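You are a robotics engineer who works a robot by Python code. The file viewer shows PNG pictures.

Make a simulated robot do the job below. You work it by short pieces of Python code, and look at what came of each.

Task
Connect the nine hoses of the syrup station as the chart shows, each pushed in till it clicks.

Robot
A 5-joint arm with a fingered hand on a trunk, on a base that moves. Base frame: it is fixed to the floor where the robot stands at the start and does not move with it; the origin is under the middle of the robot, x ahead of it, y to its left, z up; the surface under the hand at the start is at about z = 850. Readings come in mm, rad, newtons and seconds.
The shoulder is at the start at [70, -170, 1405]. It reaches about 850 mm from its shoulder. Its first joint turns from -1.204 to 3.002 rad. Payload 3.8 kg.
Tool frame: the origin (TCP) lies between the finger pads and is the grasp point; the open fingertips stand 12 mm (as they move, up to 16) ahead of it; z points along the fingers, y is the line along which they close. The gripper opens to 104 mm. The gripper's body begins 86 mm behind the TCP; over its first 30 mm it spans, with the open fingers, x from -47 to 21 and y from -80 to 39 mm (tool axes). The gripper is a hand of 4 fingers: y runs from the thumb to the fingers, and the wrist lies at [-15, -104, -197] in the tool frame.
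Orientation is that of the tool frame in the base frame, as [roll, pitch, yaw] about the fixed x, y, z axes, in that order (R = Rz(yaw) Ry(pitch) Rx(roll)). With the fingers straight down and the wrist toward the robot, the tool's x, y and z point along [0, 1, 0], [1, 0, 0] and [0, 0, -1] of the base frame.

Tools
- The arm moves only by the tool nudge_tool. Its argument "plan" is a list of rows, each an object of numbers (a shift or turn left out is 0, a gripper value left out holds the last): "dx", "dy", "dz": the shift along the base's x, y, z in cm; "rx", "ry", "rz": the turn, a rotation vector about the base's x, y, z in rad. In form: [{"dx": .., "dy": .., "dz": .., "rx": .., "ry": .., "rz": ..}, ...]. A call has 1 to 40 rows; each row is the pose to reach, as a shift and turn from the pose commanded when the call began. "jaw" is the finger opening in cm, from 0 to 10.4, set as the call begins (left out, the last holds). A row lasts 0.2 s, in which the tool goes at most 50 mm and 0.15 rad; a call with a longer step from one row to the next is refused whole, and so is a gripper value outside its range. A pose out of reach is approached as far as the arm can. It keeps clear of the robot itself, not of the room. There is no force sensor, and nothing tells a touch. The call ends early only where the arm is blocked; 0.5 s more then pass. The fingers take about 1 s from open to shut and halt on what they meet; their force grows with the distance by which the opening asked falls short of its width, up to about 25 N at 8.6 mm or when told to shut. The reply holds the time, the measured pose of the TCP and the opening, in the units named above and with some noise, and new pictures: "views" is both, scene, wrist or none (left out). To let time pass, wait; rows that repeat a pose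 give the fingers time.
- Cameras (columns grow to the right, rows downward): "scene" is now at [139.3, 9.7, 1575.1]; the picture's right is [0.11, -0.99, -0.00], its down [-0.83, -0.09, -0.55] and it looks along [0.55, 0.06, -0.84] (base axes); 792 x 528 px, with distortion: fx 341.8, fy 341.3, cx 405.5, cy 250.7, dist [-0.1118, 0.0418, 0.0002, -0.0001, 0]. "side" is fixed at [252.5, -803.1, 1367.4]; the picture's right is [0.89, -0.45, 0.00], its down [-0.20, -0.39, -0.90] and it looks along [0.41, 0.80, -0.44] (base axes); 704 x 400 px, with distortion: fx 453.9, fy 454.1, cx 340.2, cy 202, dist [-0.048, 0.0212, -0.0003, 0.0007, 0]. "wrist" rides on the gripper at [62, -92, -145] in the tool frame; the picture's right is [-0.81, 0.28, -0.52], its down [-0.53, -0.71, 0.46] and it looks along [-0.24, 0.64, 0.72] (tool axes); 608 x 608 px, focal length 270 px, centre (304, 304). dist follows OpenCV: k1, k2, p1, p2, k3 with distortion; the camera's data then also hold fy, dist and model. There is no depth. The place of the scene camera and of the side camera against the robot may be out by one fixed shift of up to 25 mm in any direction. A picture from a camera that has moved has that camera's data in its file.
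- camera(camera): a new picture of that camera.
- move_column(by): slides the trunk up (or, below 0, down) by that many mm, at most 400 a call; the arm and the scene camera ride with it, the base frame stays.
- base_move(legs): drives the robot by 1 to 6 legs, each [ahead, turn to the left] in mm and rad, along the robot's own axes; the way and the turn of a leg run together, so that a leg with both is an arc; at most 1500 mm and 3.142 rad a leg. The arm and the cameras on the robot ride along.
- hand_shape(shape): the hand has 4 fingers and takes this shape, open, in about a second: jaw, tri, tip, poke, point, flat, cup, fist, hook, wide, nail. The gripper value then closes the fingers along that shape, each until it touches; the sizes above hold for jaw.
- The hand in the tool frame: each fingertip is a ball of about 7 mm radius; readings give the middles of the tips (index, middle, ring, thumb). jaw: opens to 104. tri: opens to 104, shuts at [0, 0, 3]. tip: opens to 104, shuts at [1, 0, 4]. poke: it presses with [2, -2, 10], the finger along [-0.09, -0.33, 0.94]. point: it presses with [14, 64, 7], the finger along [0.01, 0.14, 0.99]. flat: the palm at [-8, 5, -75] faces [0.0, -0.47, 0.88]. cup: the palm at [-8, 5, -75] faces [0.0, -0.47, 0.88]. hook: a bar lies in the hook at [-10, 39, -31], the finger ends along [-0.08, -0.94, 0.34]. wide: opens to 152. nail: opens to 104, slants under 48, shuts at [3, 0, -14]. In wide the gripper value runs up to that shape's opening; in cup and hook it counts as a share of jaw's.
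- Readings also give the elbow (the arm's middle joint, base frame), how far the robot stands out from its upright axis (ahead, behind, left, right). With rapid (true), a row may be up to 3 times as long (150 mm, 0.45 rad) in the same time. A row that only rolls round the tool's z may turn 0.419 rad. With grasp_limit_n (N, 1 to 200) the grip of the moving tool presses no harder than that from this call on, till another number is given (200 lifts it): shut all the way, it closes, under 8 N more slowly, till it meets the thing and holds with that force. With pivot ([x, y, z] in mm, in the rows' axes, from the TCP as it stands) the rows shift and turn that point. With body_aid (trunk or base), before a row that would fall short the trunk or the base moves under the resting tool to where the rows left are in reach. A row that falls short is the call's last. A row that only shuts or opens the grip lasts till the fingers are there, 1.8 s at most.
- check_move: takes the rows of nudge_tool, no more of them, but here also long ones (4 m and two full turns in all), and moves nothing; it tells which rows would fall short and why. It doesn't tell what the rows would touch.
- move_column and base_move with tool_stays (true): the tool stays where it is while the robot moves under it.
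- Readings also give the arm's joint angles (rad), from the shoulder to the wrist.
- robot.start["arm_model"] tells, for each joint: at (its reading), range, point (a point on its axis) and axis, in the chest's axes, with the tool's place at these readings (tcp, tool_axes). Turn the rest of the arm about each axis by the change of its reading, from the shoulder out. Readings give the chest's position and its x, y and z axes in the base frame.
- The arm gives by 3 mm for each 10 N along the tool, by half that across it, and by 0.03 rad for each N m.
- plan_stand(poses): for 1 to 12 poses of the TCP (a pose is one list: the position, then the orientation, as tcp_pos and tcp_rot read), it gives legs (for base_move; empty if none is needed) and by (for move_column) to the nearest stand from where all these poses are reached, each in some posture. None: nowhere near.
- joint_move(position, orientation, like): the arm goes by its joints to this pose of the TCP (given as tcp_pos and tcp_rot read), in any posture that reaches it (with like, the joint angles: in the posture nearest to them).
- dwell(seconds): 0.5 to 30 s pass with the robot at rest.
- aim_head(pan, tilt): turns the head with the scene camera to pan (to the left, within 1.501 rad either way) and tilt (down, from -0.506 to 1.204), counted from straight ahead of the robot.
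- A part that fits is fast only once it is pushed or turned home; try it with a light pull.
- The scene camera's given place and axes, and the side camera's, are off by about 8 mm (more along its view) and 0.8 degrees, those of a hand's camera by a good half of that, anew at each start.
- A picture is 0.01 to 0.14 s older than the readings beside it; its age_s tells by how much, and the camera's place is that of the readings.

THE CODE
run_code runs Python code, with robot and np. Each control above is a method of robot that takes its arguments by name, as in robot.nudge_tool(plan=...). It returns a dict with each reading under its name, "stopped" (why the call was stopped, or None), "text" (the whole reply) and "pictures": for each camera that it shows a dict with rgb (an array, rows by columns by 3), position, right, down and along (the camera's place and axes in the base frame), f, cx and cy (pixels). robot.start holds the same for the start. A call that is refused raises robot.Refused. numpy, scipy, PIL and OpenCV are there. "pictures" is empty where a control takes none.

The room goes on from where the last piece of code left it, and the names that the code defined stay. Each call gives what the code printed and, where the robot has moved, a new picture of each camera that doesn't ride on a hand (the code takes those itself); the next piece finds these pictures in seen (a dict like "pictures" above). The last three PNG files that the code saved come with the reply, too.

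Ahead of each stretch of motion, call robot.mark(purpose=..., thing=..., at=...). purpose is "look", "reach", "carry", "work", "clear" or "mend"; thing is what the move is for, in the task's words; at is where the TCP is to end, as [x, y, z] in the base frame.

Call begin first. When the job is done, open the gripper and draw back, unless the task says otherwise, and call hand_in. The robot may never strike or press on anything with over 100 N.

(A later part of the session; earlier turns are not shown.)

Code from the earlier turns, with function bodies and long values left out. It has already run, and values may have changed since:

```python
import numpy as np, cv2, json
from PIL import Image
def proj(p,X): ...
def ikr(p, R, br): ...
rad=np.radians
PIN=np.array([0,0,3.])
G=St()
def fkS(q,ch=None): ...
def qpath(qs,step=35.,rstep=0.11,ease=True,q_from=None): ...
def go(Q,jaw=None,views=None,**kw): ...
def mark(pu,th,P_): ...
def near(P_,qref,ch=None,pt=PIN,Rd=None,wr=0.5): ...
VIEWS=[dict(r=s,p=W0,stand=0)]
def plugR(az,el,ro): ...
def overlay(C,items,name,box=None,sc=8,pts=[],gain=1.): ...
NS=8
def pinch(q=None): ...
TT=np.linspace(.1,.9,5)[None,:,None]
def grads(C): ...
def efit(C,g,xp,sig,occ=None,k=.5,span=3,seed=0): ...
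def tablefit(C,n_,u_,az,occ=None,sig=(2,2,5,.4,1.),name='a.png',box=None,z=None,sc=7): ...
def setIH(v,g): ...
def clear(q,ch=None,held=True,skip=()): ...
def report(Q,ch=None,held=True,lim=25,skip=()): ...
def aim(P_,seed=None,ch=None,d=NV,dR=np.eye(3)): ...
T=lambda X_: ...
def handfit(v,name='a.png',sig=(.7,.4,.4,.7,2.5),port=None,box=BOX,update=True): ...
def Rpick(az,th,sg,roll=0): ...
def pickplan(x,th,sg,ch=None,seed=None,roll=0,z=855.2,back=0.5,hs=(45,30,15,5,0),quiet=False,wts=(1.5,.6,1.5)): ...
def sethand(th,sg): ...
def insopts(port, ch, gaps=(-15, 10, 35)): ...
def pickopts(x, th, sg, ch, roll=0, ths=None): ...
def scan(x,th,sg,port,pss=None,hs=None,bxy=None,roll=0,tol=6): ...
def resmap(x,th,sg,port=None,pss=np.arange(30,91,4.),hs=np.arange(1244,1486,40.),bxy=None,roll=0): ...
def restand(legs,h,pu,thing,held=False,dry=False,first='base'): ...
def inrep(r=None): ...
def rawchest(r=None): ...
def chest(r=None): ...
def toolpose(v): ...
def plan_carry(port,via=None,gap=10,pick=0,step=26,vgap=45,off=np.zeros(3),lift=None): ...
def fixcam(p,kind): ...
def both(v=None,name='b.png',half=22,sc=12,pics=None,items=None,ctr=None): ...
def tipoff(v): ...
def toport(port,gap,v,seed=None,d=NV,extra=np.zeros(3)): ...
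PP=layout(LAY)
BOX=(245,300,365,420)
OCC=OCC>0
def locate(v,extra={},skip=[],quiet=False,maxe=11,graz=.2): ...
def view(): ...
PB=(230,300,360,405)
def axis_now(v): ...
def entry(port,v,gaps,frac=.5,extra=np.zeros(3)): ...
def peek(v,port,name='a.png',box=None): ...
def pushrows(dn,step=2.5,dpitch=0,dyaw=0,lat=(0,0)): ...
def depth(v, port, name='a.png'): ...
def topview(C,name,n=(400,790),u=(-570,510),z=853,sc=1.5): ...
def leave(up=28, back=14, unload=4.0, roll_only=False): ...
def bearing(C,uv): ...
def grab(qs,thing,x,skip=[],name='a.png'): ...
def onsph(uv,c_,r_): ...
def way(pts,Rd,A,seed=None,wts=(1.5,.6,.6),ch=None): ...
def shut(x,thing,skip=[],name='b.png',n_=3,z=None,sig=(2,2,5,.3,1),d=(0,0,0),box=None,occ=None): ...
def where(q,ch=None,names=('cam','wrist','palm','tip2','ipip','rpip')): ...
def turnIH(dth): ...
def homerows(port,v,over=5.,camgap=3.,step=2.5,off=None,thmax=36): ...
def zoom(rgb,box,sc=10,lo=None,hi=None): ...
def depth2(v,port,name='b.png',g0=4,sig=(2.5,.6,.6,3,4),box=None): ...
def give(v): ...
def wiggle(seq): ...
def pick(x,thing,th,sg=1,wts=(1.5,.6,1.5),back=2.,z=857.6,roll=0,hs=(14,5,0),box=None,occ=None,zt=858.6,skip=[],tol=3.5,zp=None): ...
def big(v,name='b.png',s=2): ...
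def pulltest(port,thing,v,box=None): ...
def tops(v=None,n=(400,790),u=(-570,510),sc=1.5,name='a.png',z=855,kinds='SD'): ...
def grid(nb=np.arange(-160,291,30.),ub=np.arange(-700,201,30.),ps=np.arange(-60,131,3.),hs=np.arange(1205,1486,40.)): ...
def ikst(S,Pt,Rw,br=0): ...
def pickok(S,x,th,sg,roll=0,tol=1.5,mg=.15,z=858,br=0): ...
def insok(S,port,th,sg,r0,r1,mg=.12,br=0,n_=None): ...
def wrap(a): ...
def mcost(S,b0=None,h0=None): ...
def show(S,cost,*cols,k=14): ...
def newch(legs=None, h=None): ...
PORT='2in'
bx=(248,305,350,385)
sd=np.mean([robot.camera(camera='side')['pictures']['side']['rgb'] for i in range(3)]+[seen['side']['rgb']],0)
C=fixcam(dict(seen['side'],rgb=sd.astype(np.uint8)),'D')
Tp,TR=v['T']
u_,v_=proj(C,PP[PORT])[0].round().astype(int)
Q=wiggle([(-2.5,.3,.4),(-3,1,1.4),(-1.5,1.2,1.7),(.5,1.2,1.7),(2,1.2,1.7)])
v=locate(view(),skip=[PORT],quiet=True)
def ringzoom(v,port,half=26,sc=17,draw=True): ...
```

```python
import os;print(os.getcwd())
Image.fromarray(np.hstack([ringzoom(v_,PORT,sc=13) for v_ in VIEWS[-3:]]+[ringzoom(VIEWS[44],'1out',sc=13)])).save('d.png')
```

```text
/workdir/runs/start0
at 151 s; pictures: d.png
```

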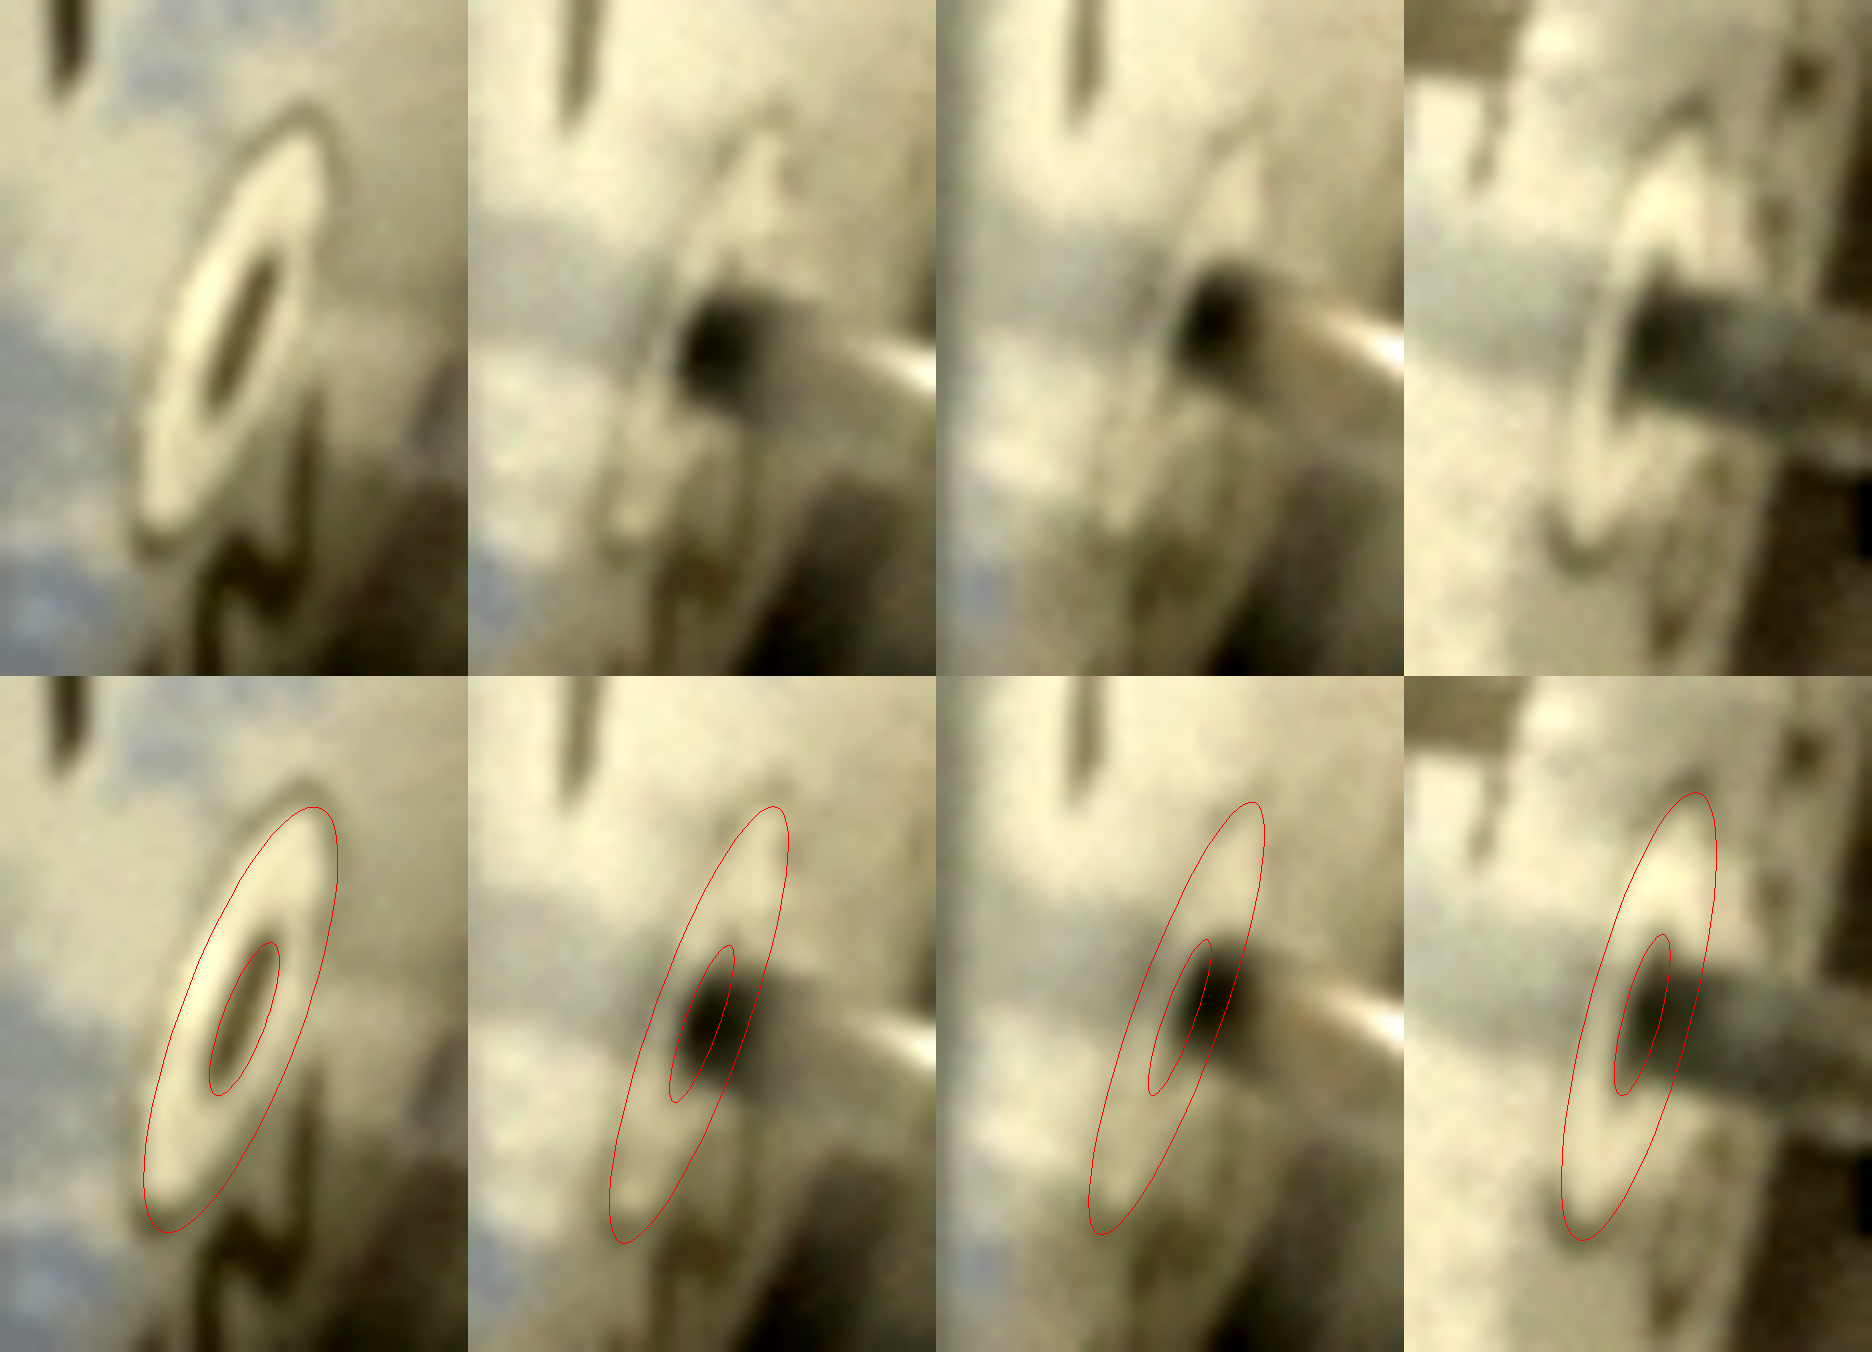

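```python
def zl(rgb,box,sc=10,p=(3,97)):
    a=np.log(rgb[box[1]:box[3],box[0]:box[2]].astype(float).mean(2)+5);lo,hi=np.percentile(a,p);a=((a-lo)/(hi-lo)*255).clip(0,255).astype(np.uint8)
    return np.array(Image.fromarray(a).resize((a.shape[1]*sc,a.shape[0]*sc),Image.LANCZOS))
bx=(272,318,338,376)
Image.fromarray(np.vstack([np.hstack([zl(VIEWS[i]['C']['rgb'],bx,13) for i in r_]) for r_ in((53,54),(55,32))])).save('e.png')
```

```text
at 151 s; pictures: e.png
```

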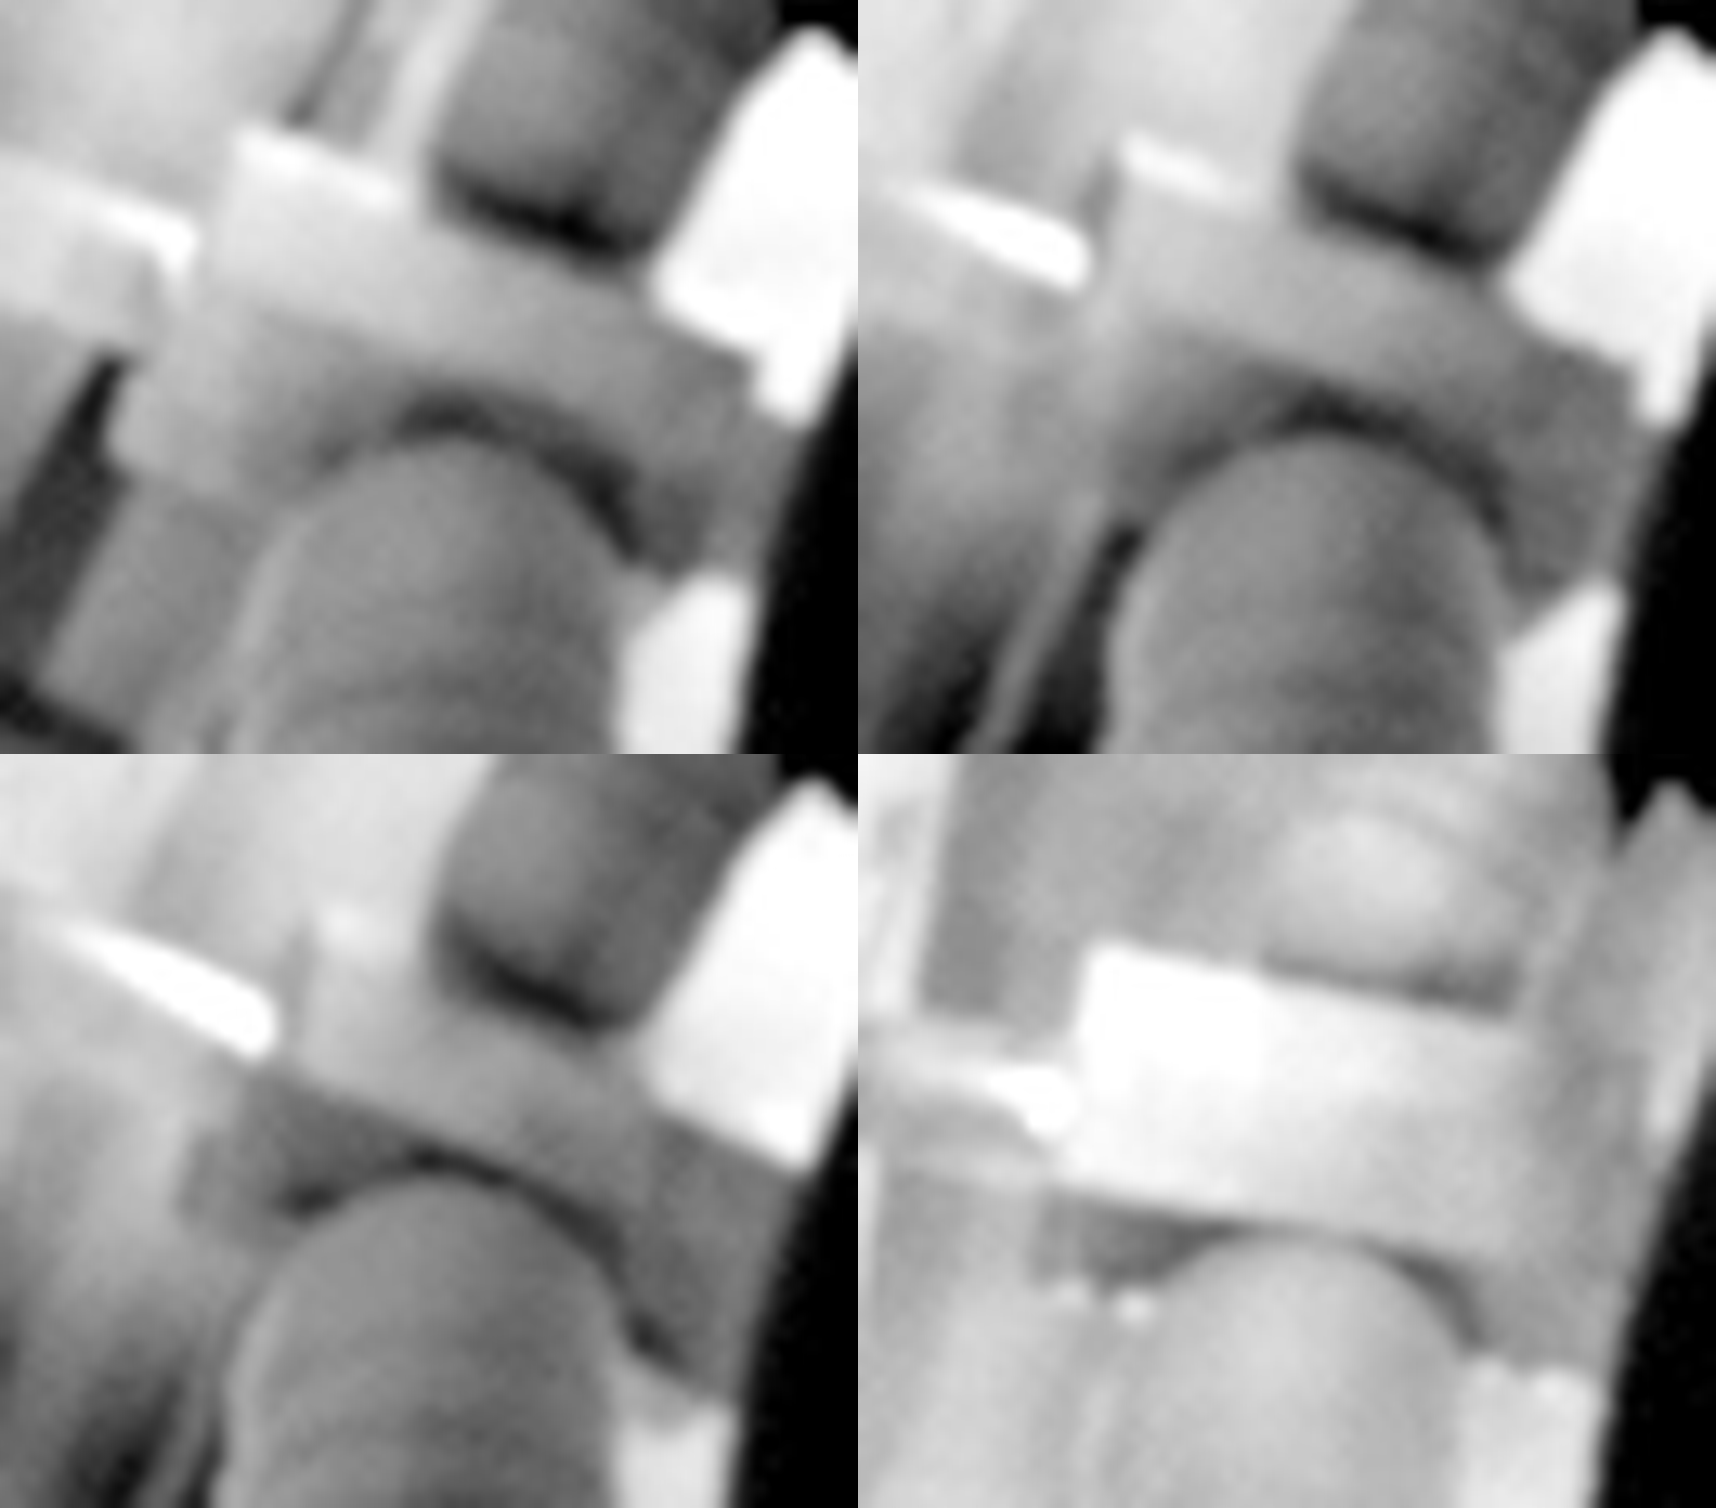

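```python
for P_ in [(680,327),(672,330),(660,325)]:
    for az in (0,10,20,30,40,50,60):
        Rw=Rpick(az,31,1);c_,Rc=chest();q,res,ok=ikr((np.array([*P_,858])-Rw@PIN-c_)@Rc,Rc.T@Rw,0);print(P_,az,round(float(np.degrees(res)),1),ok,q.round(2),end=' | ')
        if az%30==0: print()
qs=pickplan([680,327,15],31,1,z=857.6,hs=(20,8,0),wts=(2,.7,.8),back=0);report(qs,held=False);where(qs[-1],names=('cam','tip2','tmid','ipip','rpip','imcp'))
```

```text
(680, 327) 0 1.9 True [ 0.2   0.67  0.95 -1.7   2.89] | 
(680, 327) 10 1.9 True [ 0.07  0.69  1.11 -1.65  2.82] | (680, 327) 20 1.8 True [-0.04  0.71  1.23 -1.57  2.75] | (680, 327) 30 1.6 True [-0.15  0.75  1.33 -1.47  2.69] | 
(680, 327) 40 1.4 True [-0.25  0.79  1.4  -1.35  2.64] | (680, 327) 50 1.3 True [-0.36  0.84  1.45 -1.2   2.6 ] | (680, 327) 60 1.7 True [-0.45  0.89  1.47 -1.04  2.56] | 
(672, 330) 0 2.0 True [ 0.18  0.66  0.99 -1.72  2.9 ] | 
(672, 330) 10 2.3 True [ 0.06  0.68  1.14 -1.67  2.83] | (672, 330) 20 2.4 True [-0.05  0.7   1.26 -1.6   2.76] | (672, 330) 30 2.3 True [-0.15  0.74  1.36 -1.49  2.7 ] | 
(672, 330) 40 2.1 True [-0.26  0.78  1.43 -1.37  2.64] | (672, 330) 50 2.1 True [-0.36  0.82  1.48 -1.23  2.6 ] | (672, 330) 60 2.4 True [-0.45  0.87  1.5  -1.07  2.56] | 
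(660, 325) 0 0.8 True [ 0.13  0.66  1.07 -1.76  2.93] | 
(660, 325) 10 1.5 True [ 0.02  0.68  1.21 -1.71  2.85] | (660, 325) 20 2.0 True [-0.09  0.7   1.32 -1.62  2.79] | (660, 325) 30 2.2 True [-0.19  0.73  1.41 -1.52  2.72] | 
(660, 325) 40 2.4 True [-0.29  0.77  1.48 -1.4   2.67] | (660, 325) 50 2.6 True [-0.39  0.82  1.52 -1.25  2.62] | (660, 325) 60 3.2 True [-0.49  0.87  1.55 -1.09  2.58] | 
pick q [ 0.02  0.71  1.17 -1.62  2.76] err roll,pitch,yaw [ 0.4 -1.8  0.1] 0.06
clear table/ttip:0@2 table/itip:1@2 table/tip2:1@2 table/rpip:4@2 table/rdip:5@2 table/idip:5@2 table/mpip:9@2 table/mdip:9@2 2out/ipip:15@1 table/imid:16@2 2out/imid:18@0 | margin 0.21
{'cam': [652.0, 424.0, 1007.0], 'tip2': [673.0, 361.0, 860.0], 'tmid': [651.0, 366.0, 891.0], 'ipip': [675.0, 281.0, 888.0], 'rpip': [645.0, 289.0, 862.0], 'imcp': [654.0, 300.0, 922.0]}
at 151 s; pictures: none, as the robot has not moved
```

```python
qs=pickplan([678,327,14],33,1,z=856.8,hs=(16,6,0),wts=(2,.7,.8),back=0)
Qa=wiggle([(-4,0,-.5),(-11,0,-1)])
Q1=np.vstack([Qa,qpath([near(np.array([690,324,887.]),G.q*.4+qs[0]*.6),qs[0],qs[1]],q_from=Qa[-1],step=14)]);print(len(Q1),[pinch(q).round().tolist() for q in Q1])
mark('mend','white hose plug: level it in the pinch',fkS(qs[-1])[0]);r=go(Q1,views='wrist');v=locate(view(),quiet=True);im1=zoom(v['C']['rgb'],BOX,7)
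if r['finger_gap']>6:
    r=go(qpath([qs[-1]],step=3.5,ease=False).tolist()+[qs[-1]],grasp_limit_n=2,views='wrist');v=locate(view())
    x,g=tablefit(v['C'],680,327,14,OCC,box=BOX,sig=(2,2,5,.5,2),name='b.png');Tp,TR=v['T'];print('tips',[(Tp+TR@np.array(r['fingertips'][i])).round(1) for i in (0,3)])
Image.fromarray(im1).save('a.png')
```

```text
pick q [ 0.02  0.7   1.17 -1.63  2.78] err roll,pitch,yaw [ 0.7 -3.4  0.1] 0.12
9 [[722.0, 319.0, 893.0], [715.0, 319.0, 893.0], [711.0, 321.0, 893.0], [704.0, 324.0, 892.0], [693.0, 325.0, 888.0], [684.0, 323.0, 882.0], [678.0, 326.0, 873.0], [678.0, 328.0, 867.0], [678.0, 327.0, 863.0]]
t 154.3 stop None pinch [674.1 327.1 864.1] err [-3.9  0.1  1.3] [-0.19  0.03  0.39] gap 11.2 dq [-0.008  0.001  0.021 -0.011  0.   ] base [ 12.1 177. ] 76.84 1364.4
t 155.4 stop None pinch [675.8 328.5 860.1] err [-2.1  1.6  3.2] [-0.01 -0.17  0.26] gap 12.3 dq [-0.009  0.002  0.026 -0.017  0.001] base [ 12.1 177. ] 76.84 1364.4
rings ['2in', '3in', '3out', '4in', '4out'] maxres 0.19 d [ 0.3 -0.5 -0.2  0.2  0.1  0.4] pinch [674.7 328.2 860.2] off [-3.3  1.3  3.3]
table fit [674.7 327.1  11.3 858.1   2.8   0.6] 125.9
tips [array([676.7, 313.8, 859.9]), array([672.2, 339.5, 861.1])]
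at 155 s; pictures: scene, side, b.png, a.png
```

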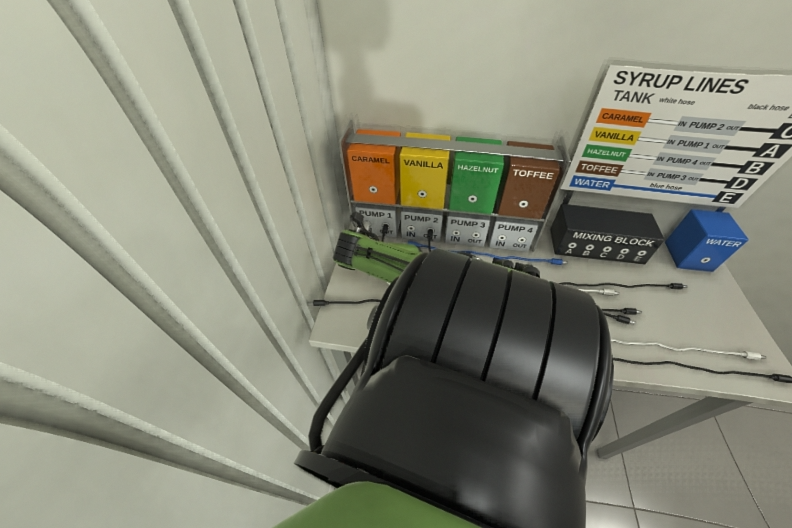

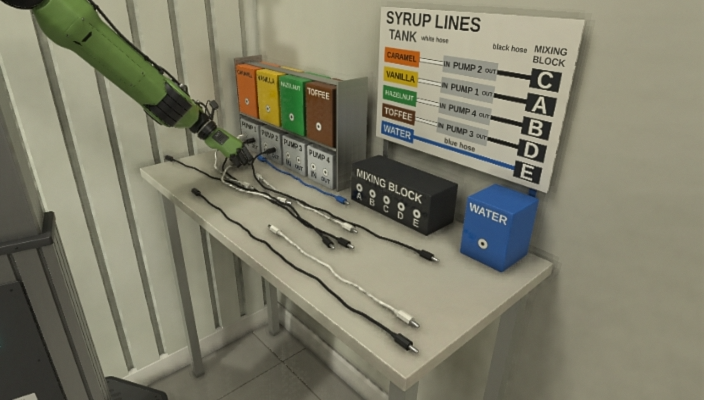

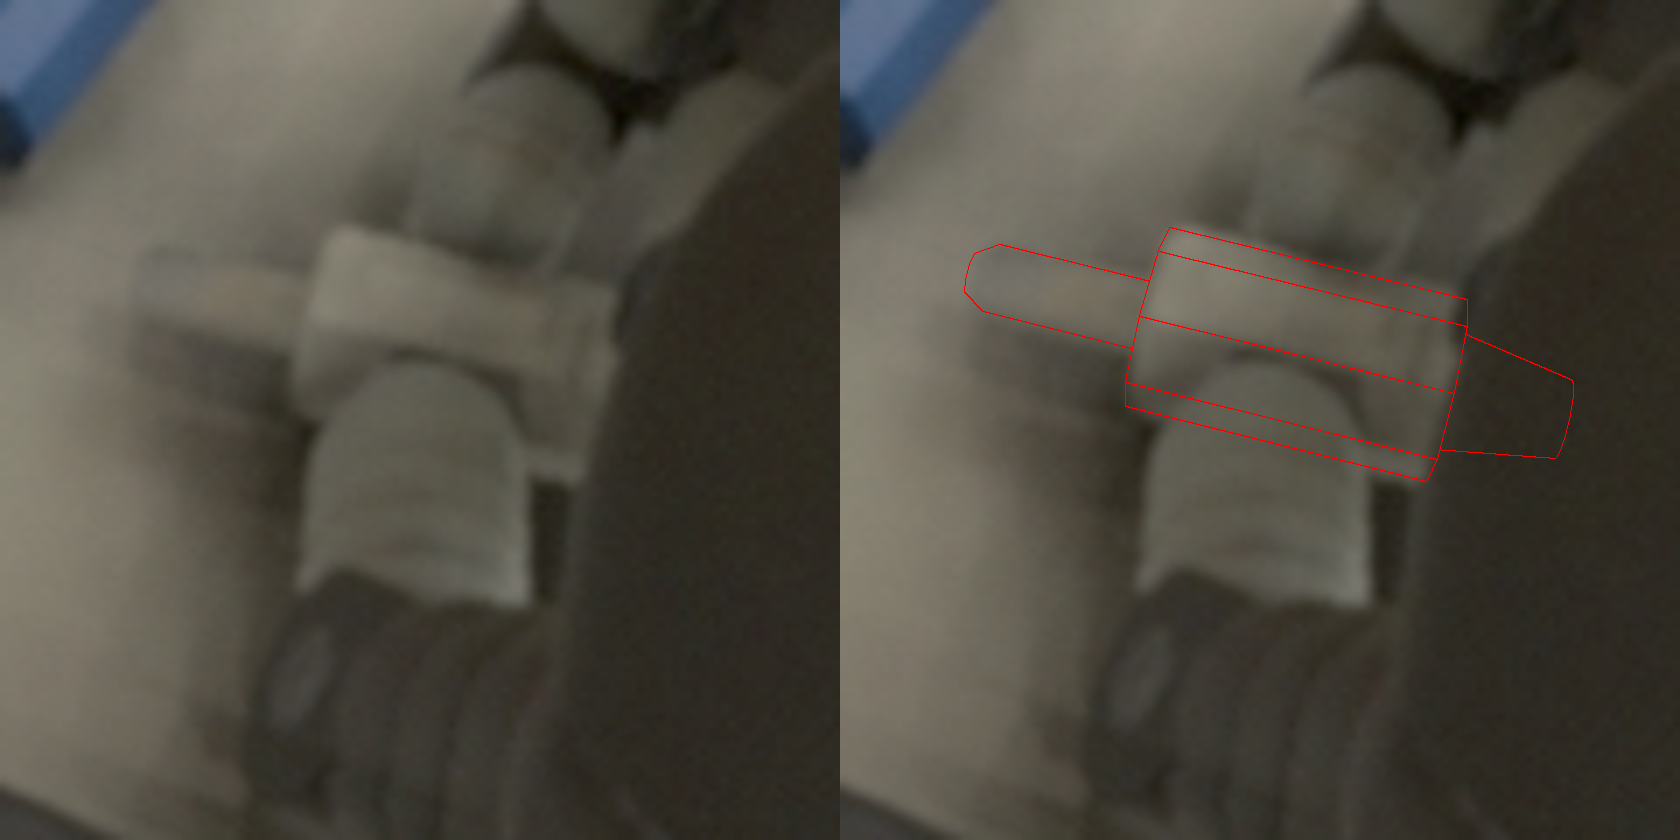

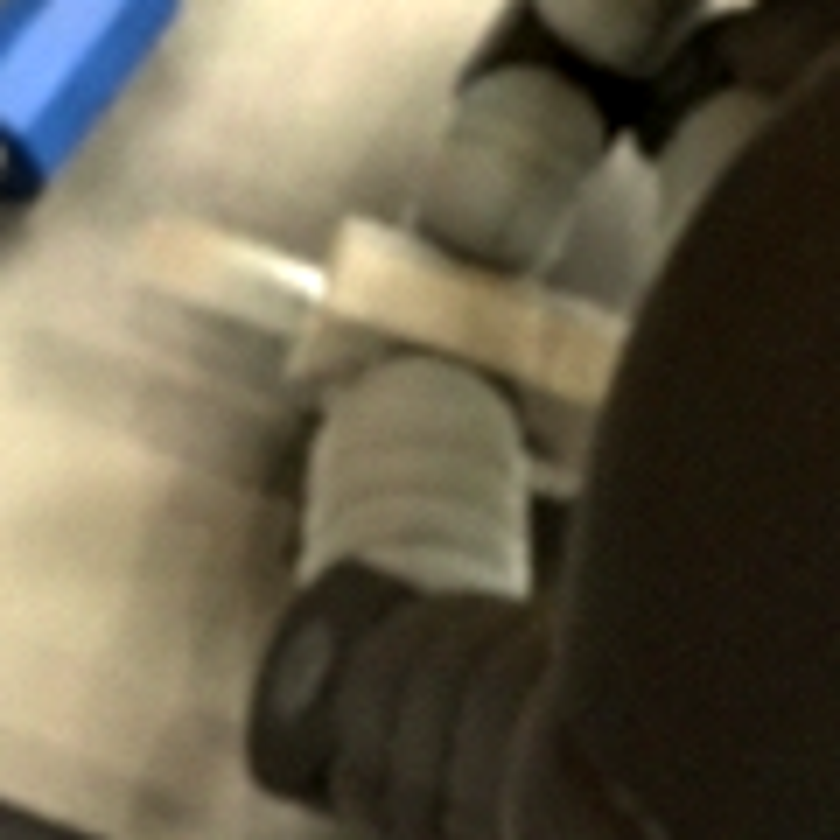

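```python
P0=pinch(G.q);q1=near(P0+[-1,-.6,-.6],G.q,wr=2);q2=near(P0+[-1.8,-.8,-1.6],q1,wr=2)
mark('mend','white hose plug: grip anew',fkS(q2)[0]);r=go([G.q,q1,q2],jaw=2.1,grasp_limit_n=200,views='wrist');v=locate(view())
x,g=tablefit(v['C'],*x[:3],None,box=BOX,sig=(2,2,6,.4,1),name='a.png');Tp,TR=v['T'];print('tips',[(Tp+TR@np.array(r['fingertips'][i])).round(1) for i in (0,3)],'pinch-plug',plugR(rad(x[2]),0,0).T@(Tp+TR@PIN-g[0]))
```

```text
t 156.9 stop None pinch [671.6 329.4 858.3] err [-4.6  3.3  3. ] [-0.12  0.    0.01] gap 22.4 dq [-0.005  0.001  0.02  -0.017 -0.002] base [ 12.1 177. ] 76.84 1364.4
rings ['2in', '3in', '3out', '4in', '4out'] maxres 0.21 d [ 1.2 -0.6 -0.1 -0.3  0.3 -0.7] pinch [672.4 327.7 858.5] off [-3.8  1.5  3.2]
table fit [672.6 326.5  13.7 858.6   0.7   0.1] 224.6
tips [array([675.9, 308.5, 857.5]), array([668.8, 345.2, 858.5])] pinch-plug [ 0.11  1.12 -0.06]
at 157 s; pictures: scene, side, a.png
```

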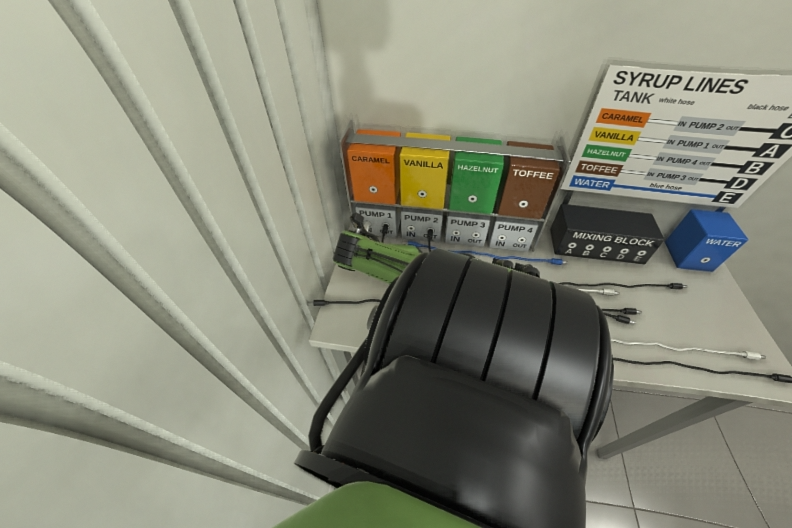

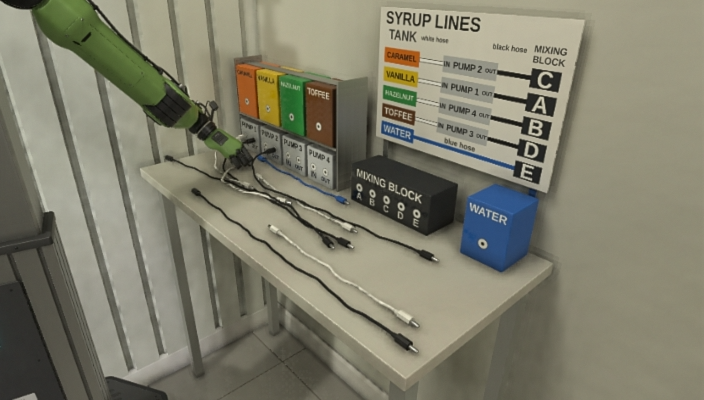

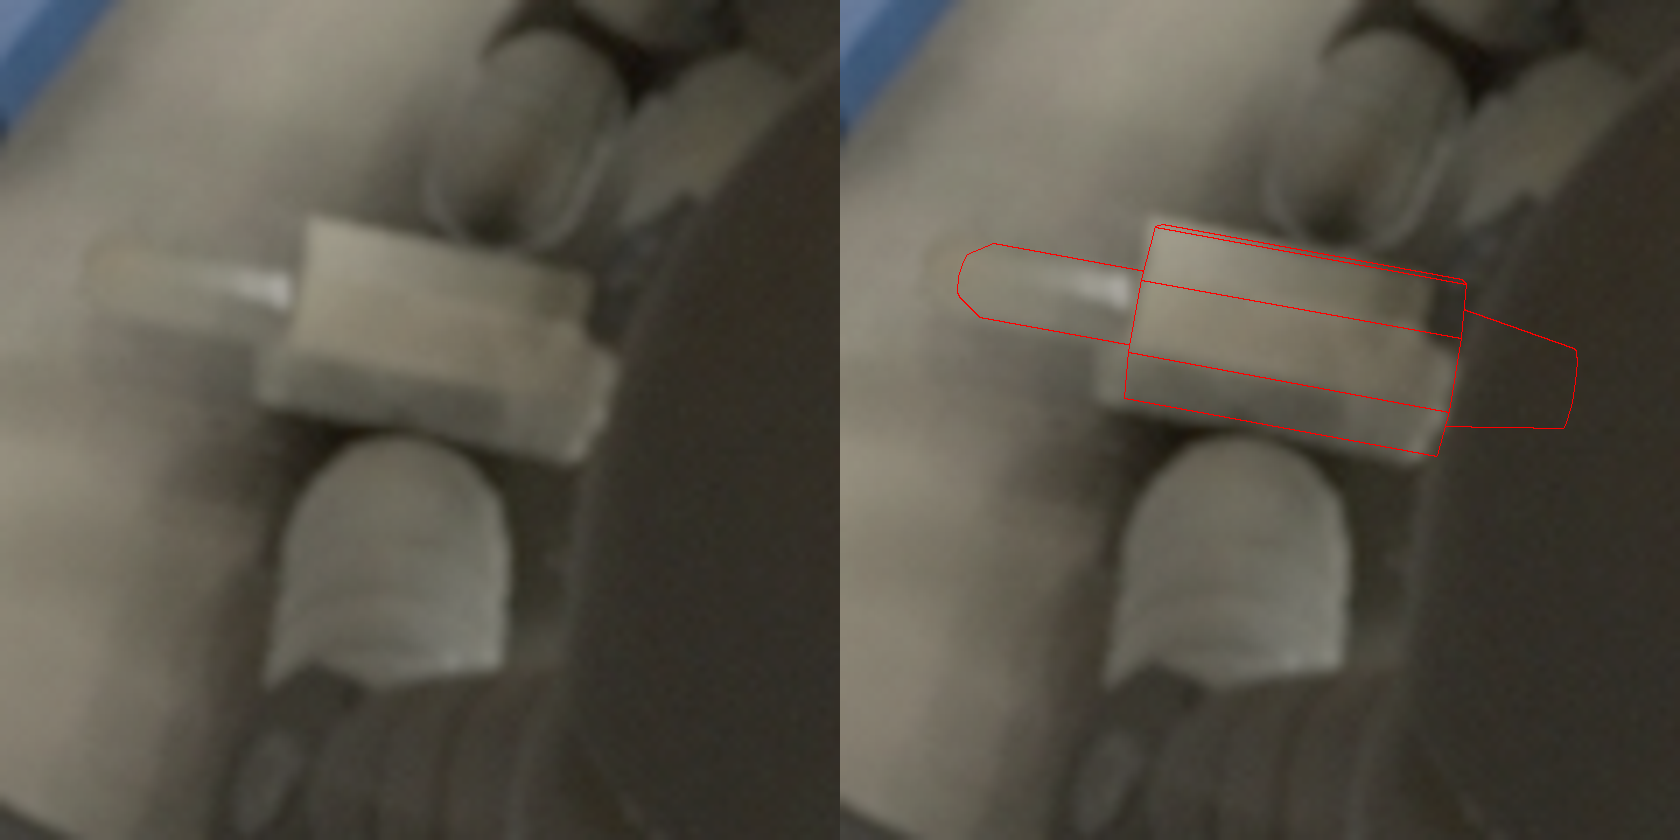

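```python
print(TT.ravel(),NS)
bx=(243,315,345,385)
Image.fromarray(np.vstack([np.hstack([zl(VIEWS[i]['C']['rgb'],bx,9,(1,99)) for i in r_]) for r_ in((41,42),(43,57+1 if len(VIEWS)>58 else -1))])).save('e.png')
```

```text
[0.1 0.3 0.5 0.7 0.9] 8
at 157 s; pictures: e.png
```

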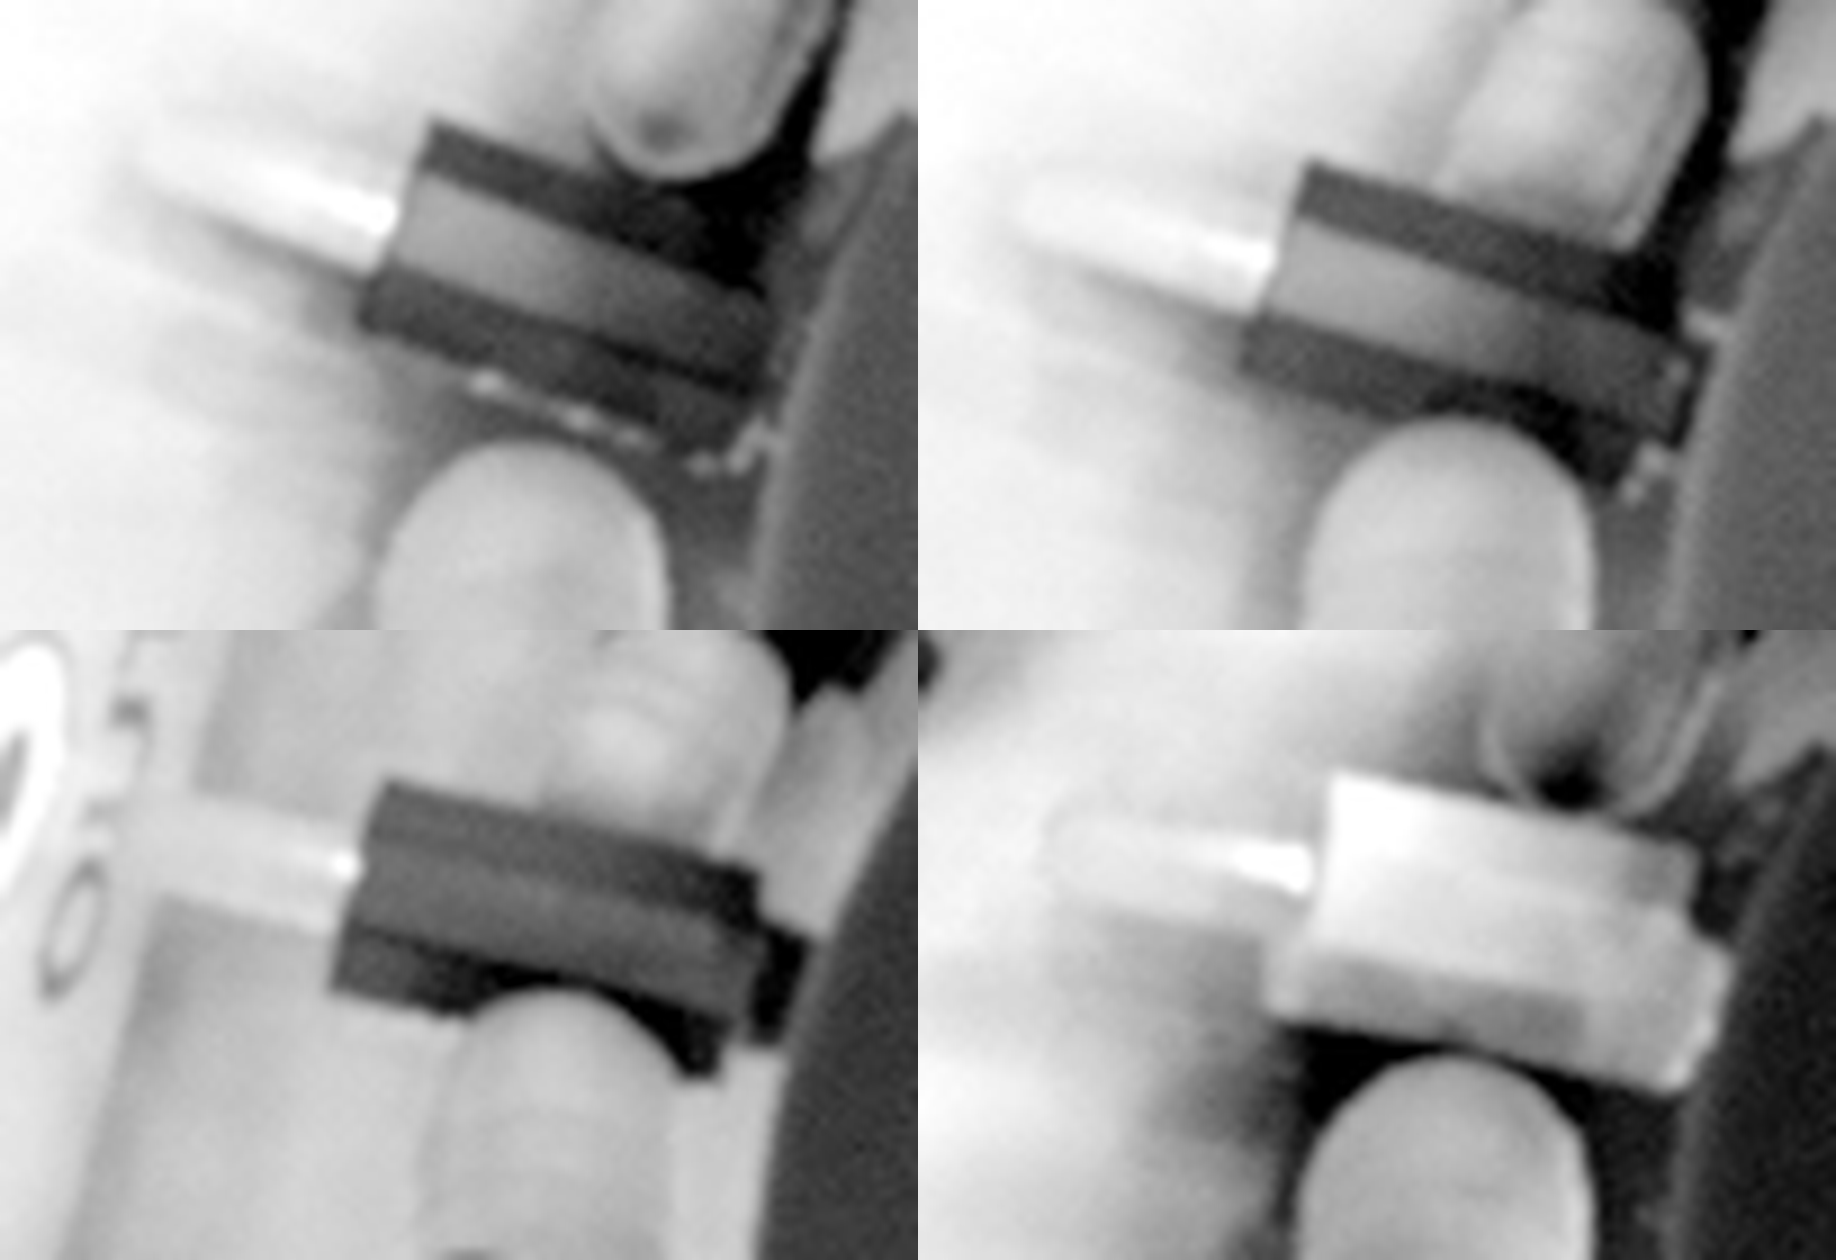

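```python
def shut(x,thing,skip=[],name='b.png',n_=3,z=None,sig=(2,2,5,.5,.7),d=(0,0,0),box=None,occ=None,f=20,pu='reach'):
    q=near(pinch(G.q)+np.array(d,float),G.q,wr=2) if np.any(d) else G.q
    mark(pu,thing,fkS(q)[0]);r=go([q]*n_,jaw=0,grasp_limit_n=f,views='wrist');v=locate(view(),skip=skip)
    Tp,TR=v['T'];print('tips',[(Tp+TR@np.array(r['fingertips'][i])).round(1) for i in (0,3)],r['fingertips'])
    x,g=tablefit(v['C'],*x[:3],OCC if occ is None else occ,box=box or BOX,sig=sig,name=name,z=z);setIH(v,g);inrep();G.ref=(v,G.c.copy(),G.Rp.copy());return x,g,v
x,g,v=shut(np.array([674,327,13.]),'white hose plug: grip anew',d=(-.5,-.7,0),pu='mend')
```

```text
t 158.2 stop None pinch [672.  327.9 858.1] err [-3.7  2.5  2.8] [-0.   -0.06  0.27] gap 10.9 dq [-0.008  0.001  0.021 -0.015  0.   ] base [ 12.1 177. ] 76.84 1364.4
rings ['2in', '3in', '3out', '4in', '4out'] maxres 0.81 d [ 0.1  0.6 -0.4  2.   0.2 -0.6] pinch [672.3 327.4 857.4] off [-3.4  2.   2.1]
tips [array([674.2, 315.6, 858.5]), array([670.5, 340.2, 858.9])] [[3.8, 10.6, -15.1], [-7.7, -3.9, -49.4], [-25.5, -6.8, -57.4], [3.7, -14.2, -15.6]]
table fit [673.8 326.1  10.2 858.3   0.3   0.1] 213.9
plug centre vs tips (fwd,left,up) [ 1.1 -2.  -0.3] yaw 1.7 theta 29.3 tip dist 24.8
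at 159 s; pictures: scene, side, b.png
```

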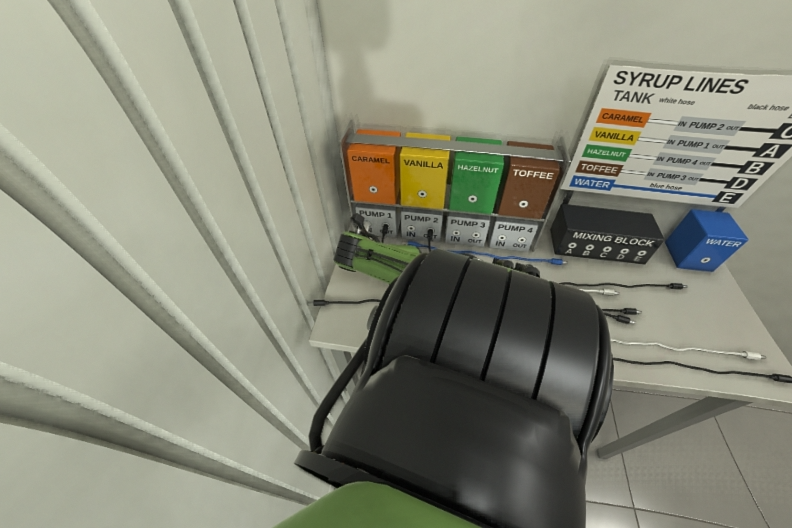

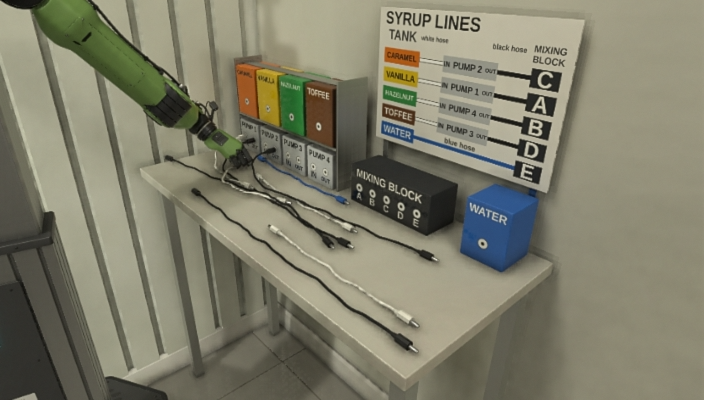

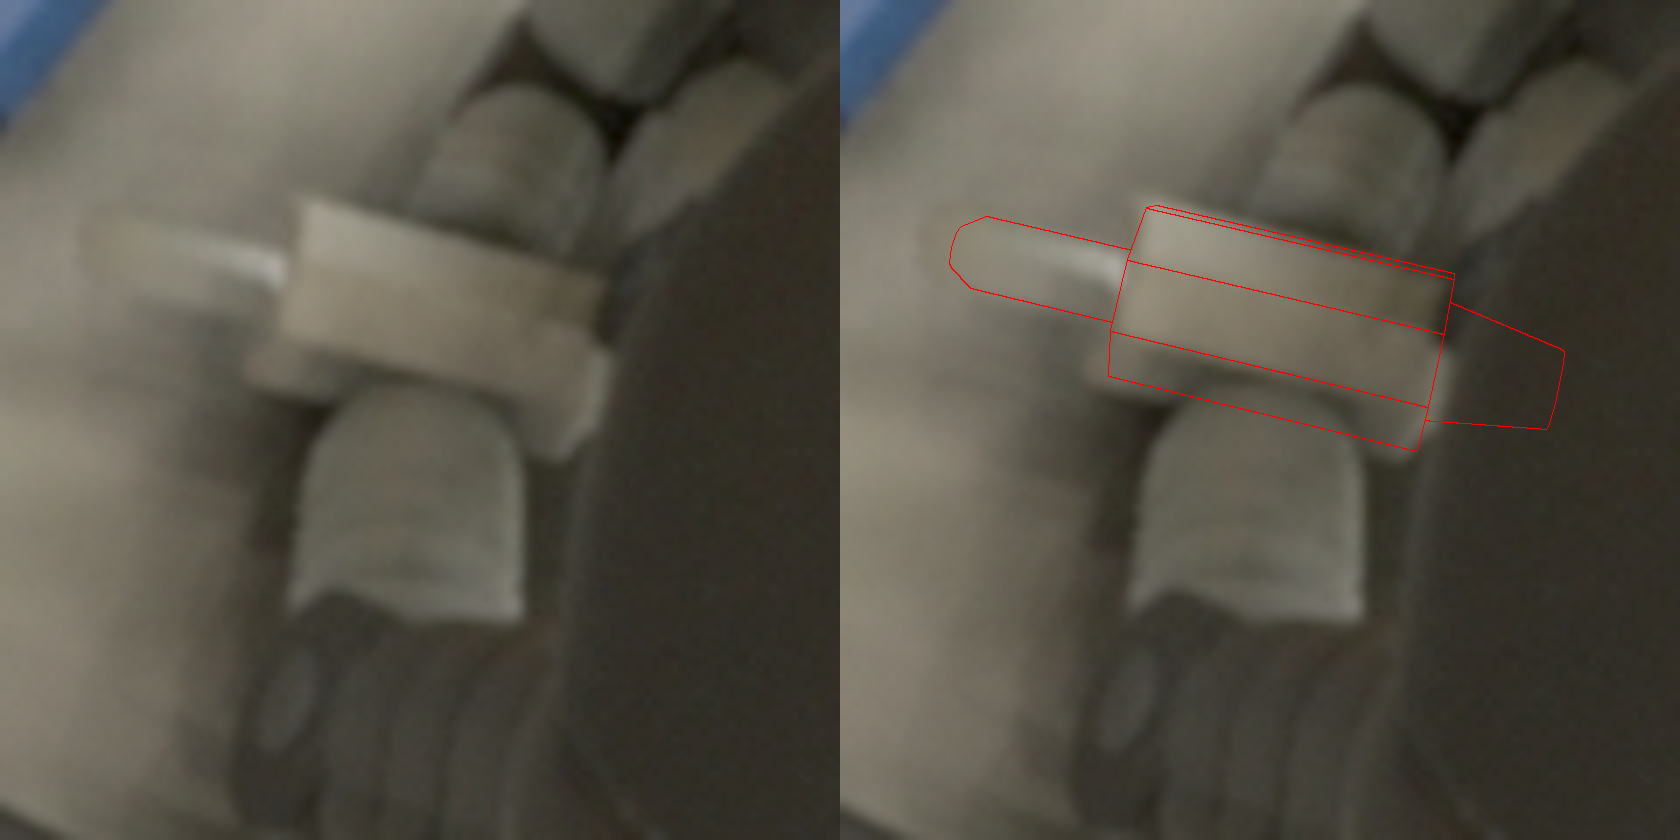

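```python
def cmpv(v0,v1,name='c.png',bx=(243,310,345,385)): Image.fromarray(np.hstack([zl(v_['C']['rgb'],bx,9,(1,99)) for v_ in(v0,v1)])).save(name)
OFF=np.array([-3,1.2,2.])
qi=insopts(PORT,chest())[0][1];qpre=aim(PP[PORT]-[10,0,0]-OFF,qi)[0];q0_=G.q.copy()
Q=qpath([near(pinch(G.q)+[0,0,14],q0_),near(np.array([688,323,888.]),q0_*.4+qpre*.6),near(PP[PORT]-[20,0,-1]-OFF,qpre,pt=G.tip),qpre],step=16,rstep=.1);report(Q[1:],lim=15);print(len(Q))
mark('carry','white hose plug to PUMP 2 IN',fkS(Q[-1])[0])
r=go(Q,views='wrist');v=locate(view(),skip=[PORT]);cmpv(G.ref[0],v)
handfit(v,sig=(.8,.4,.5,.8,7),port=PORT,box=PB);inrep()
```

```text
clear rack/ntip:6@5 2out/imid:10@5 table/ttip:11@0 2out/mpip:11@5 table/itip:12@0 table/tip2:12@0 table/plug:12@0 2out/idip:13@4 table/rpip:14@0 | margin 0.22
7
t 160.7 stop None pinch [709.  321.2 893.5] err [-3.3  1.9  1.3] [-0.38 -0.1   0.31] gap 8.2 dq [-0.013  0.001  0.027 -0.015  0.002] base [ 12.1 177. ] 76.84 1364.4
rej haz 12.7 [ 169.23 1015.87    0.95]
rings ['van'] maxres 0.0 d [ 0.8  0.3 -0.2 -0.2  0.5  0.1] pinch [709.  319.9 893.5] off [-3.4  0.7  1.3]
in hand change [ 0.8  0.1 -0.1  0.1  0.5  0. ] 226 tip moved [0.8 0.2 0.2]
tip-port [-9.6 -0.1 -0.4] axis deg [0.5 0.6]
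plug centre vs tips (fwd,left,up) [ 1.4 -1.9  0.9] yaw -3.4 theta 28.7 tip dist 24.8
at 161 s; pictures: scene, side, c.png, a.png
```

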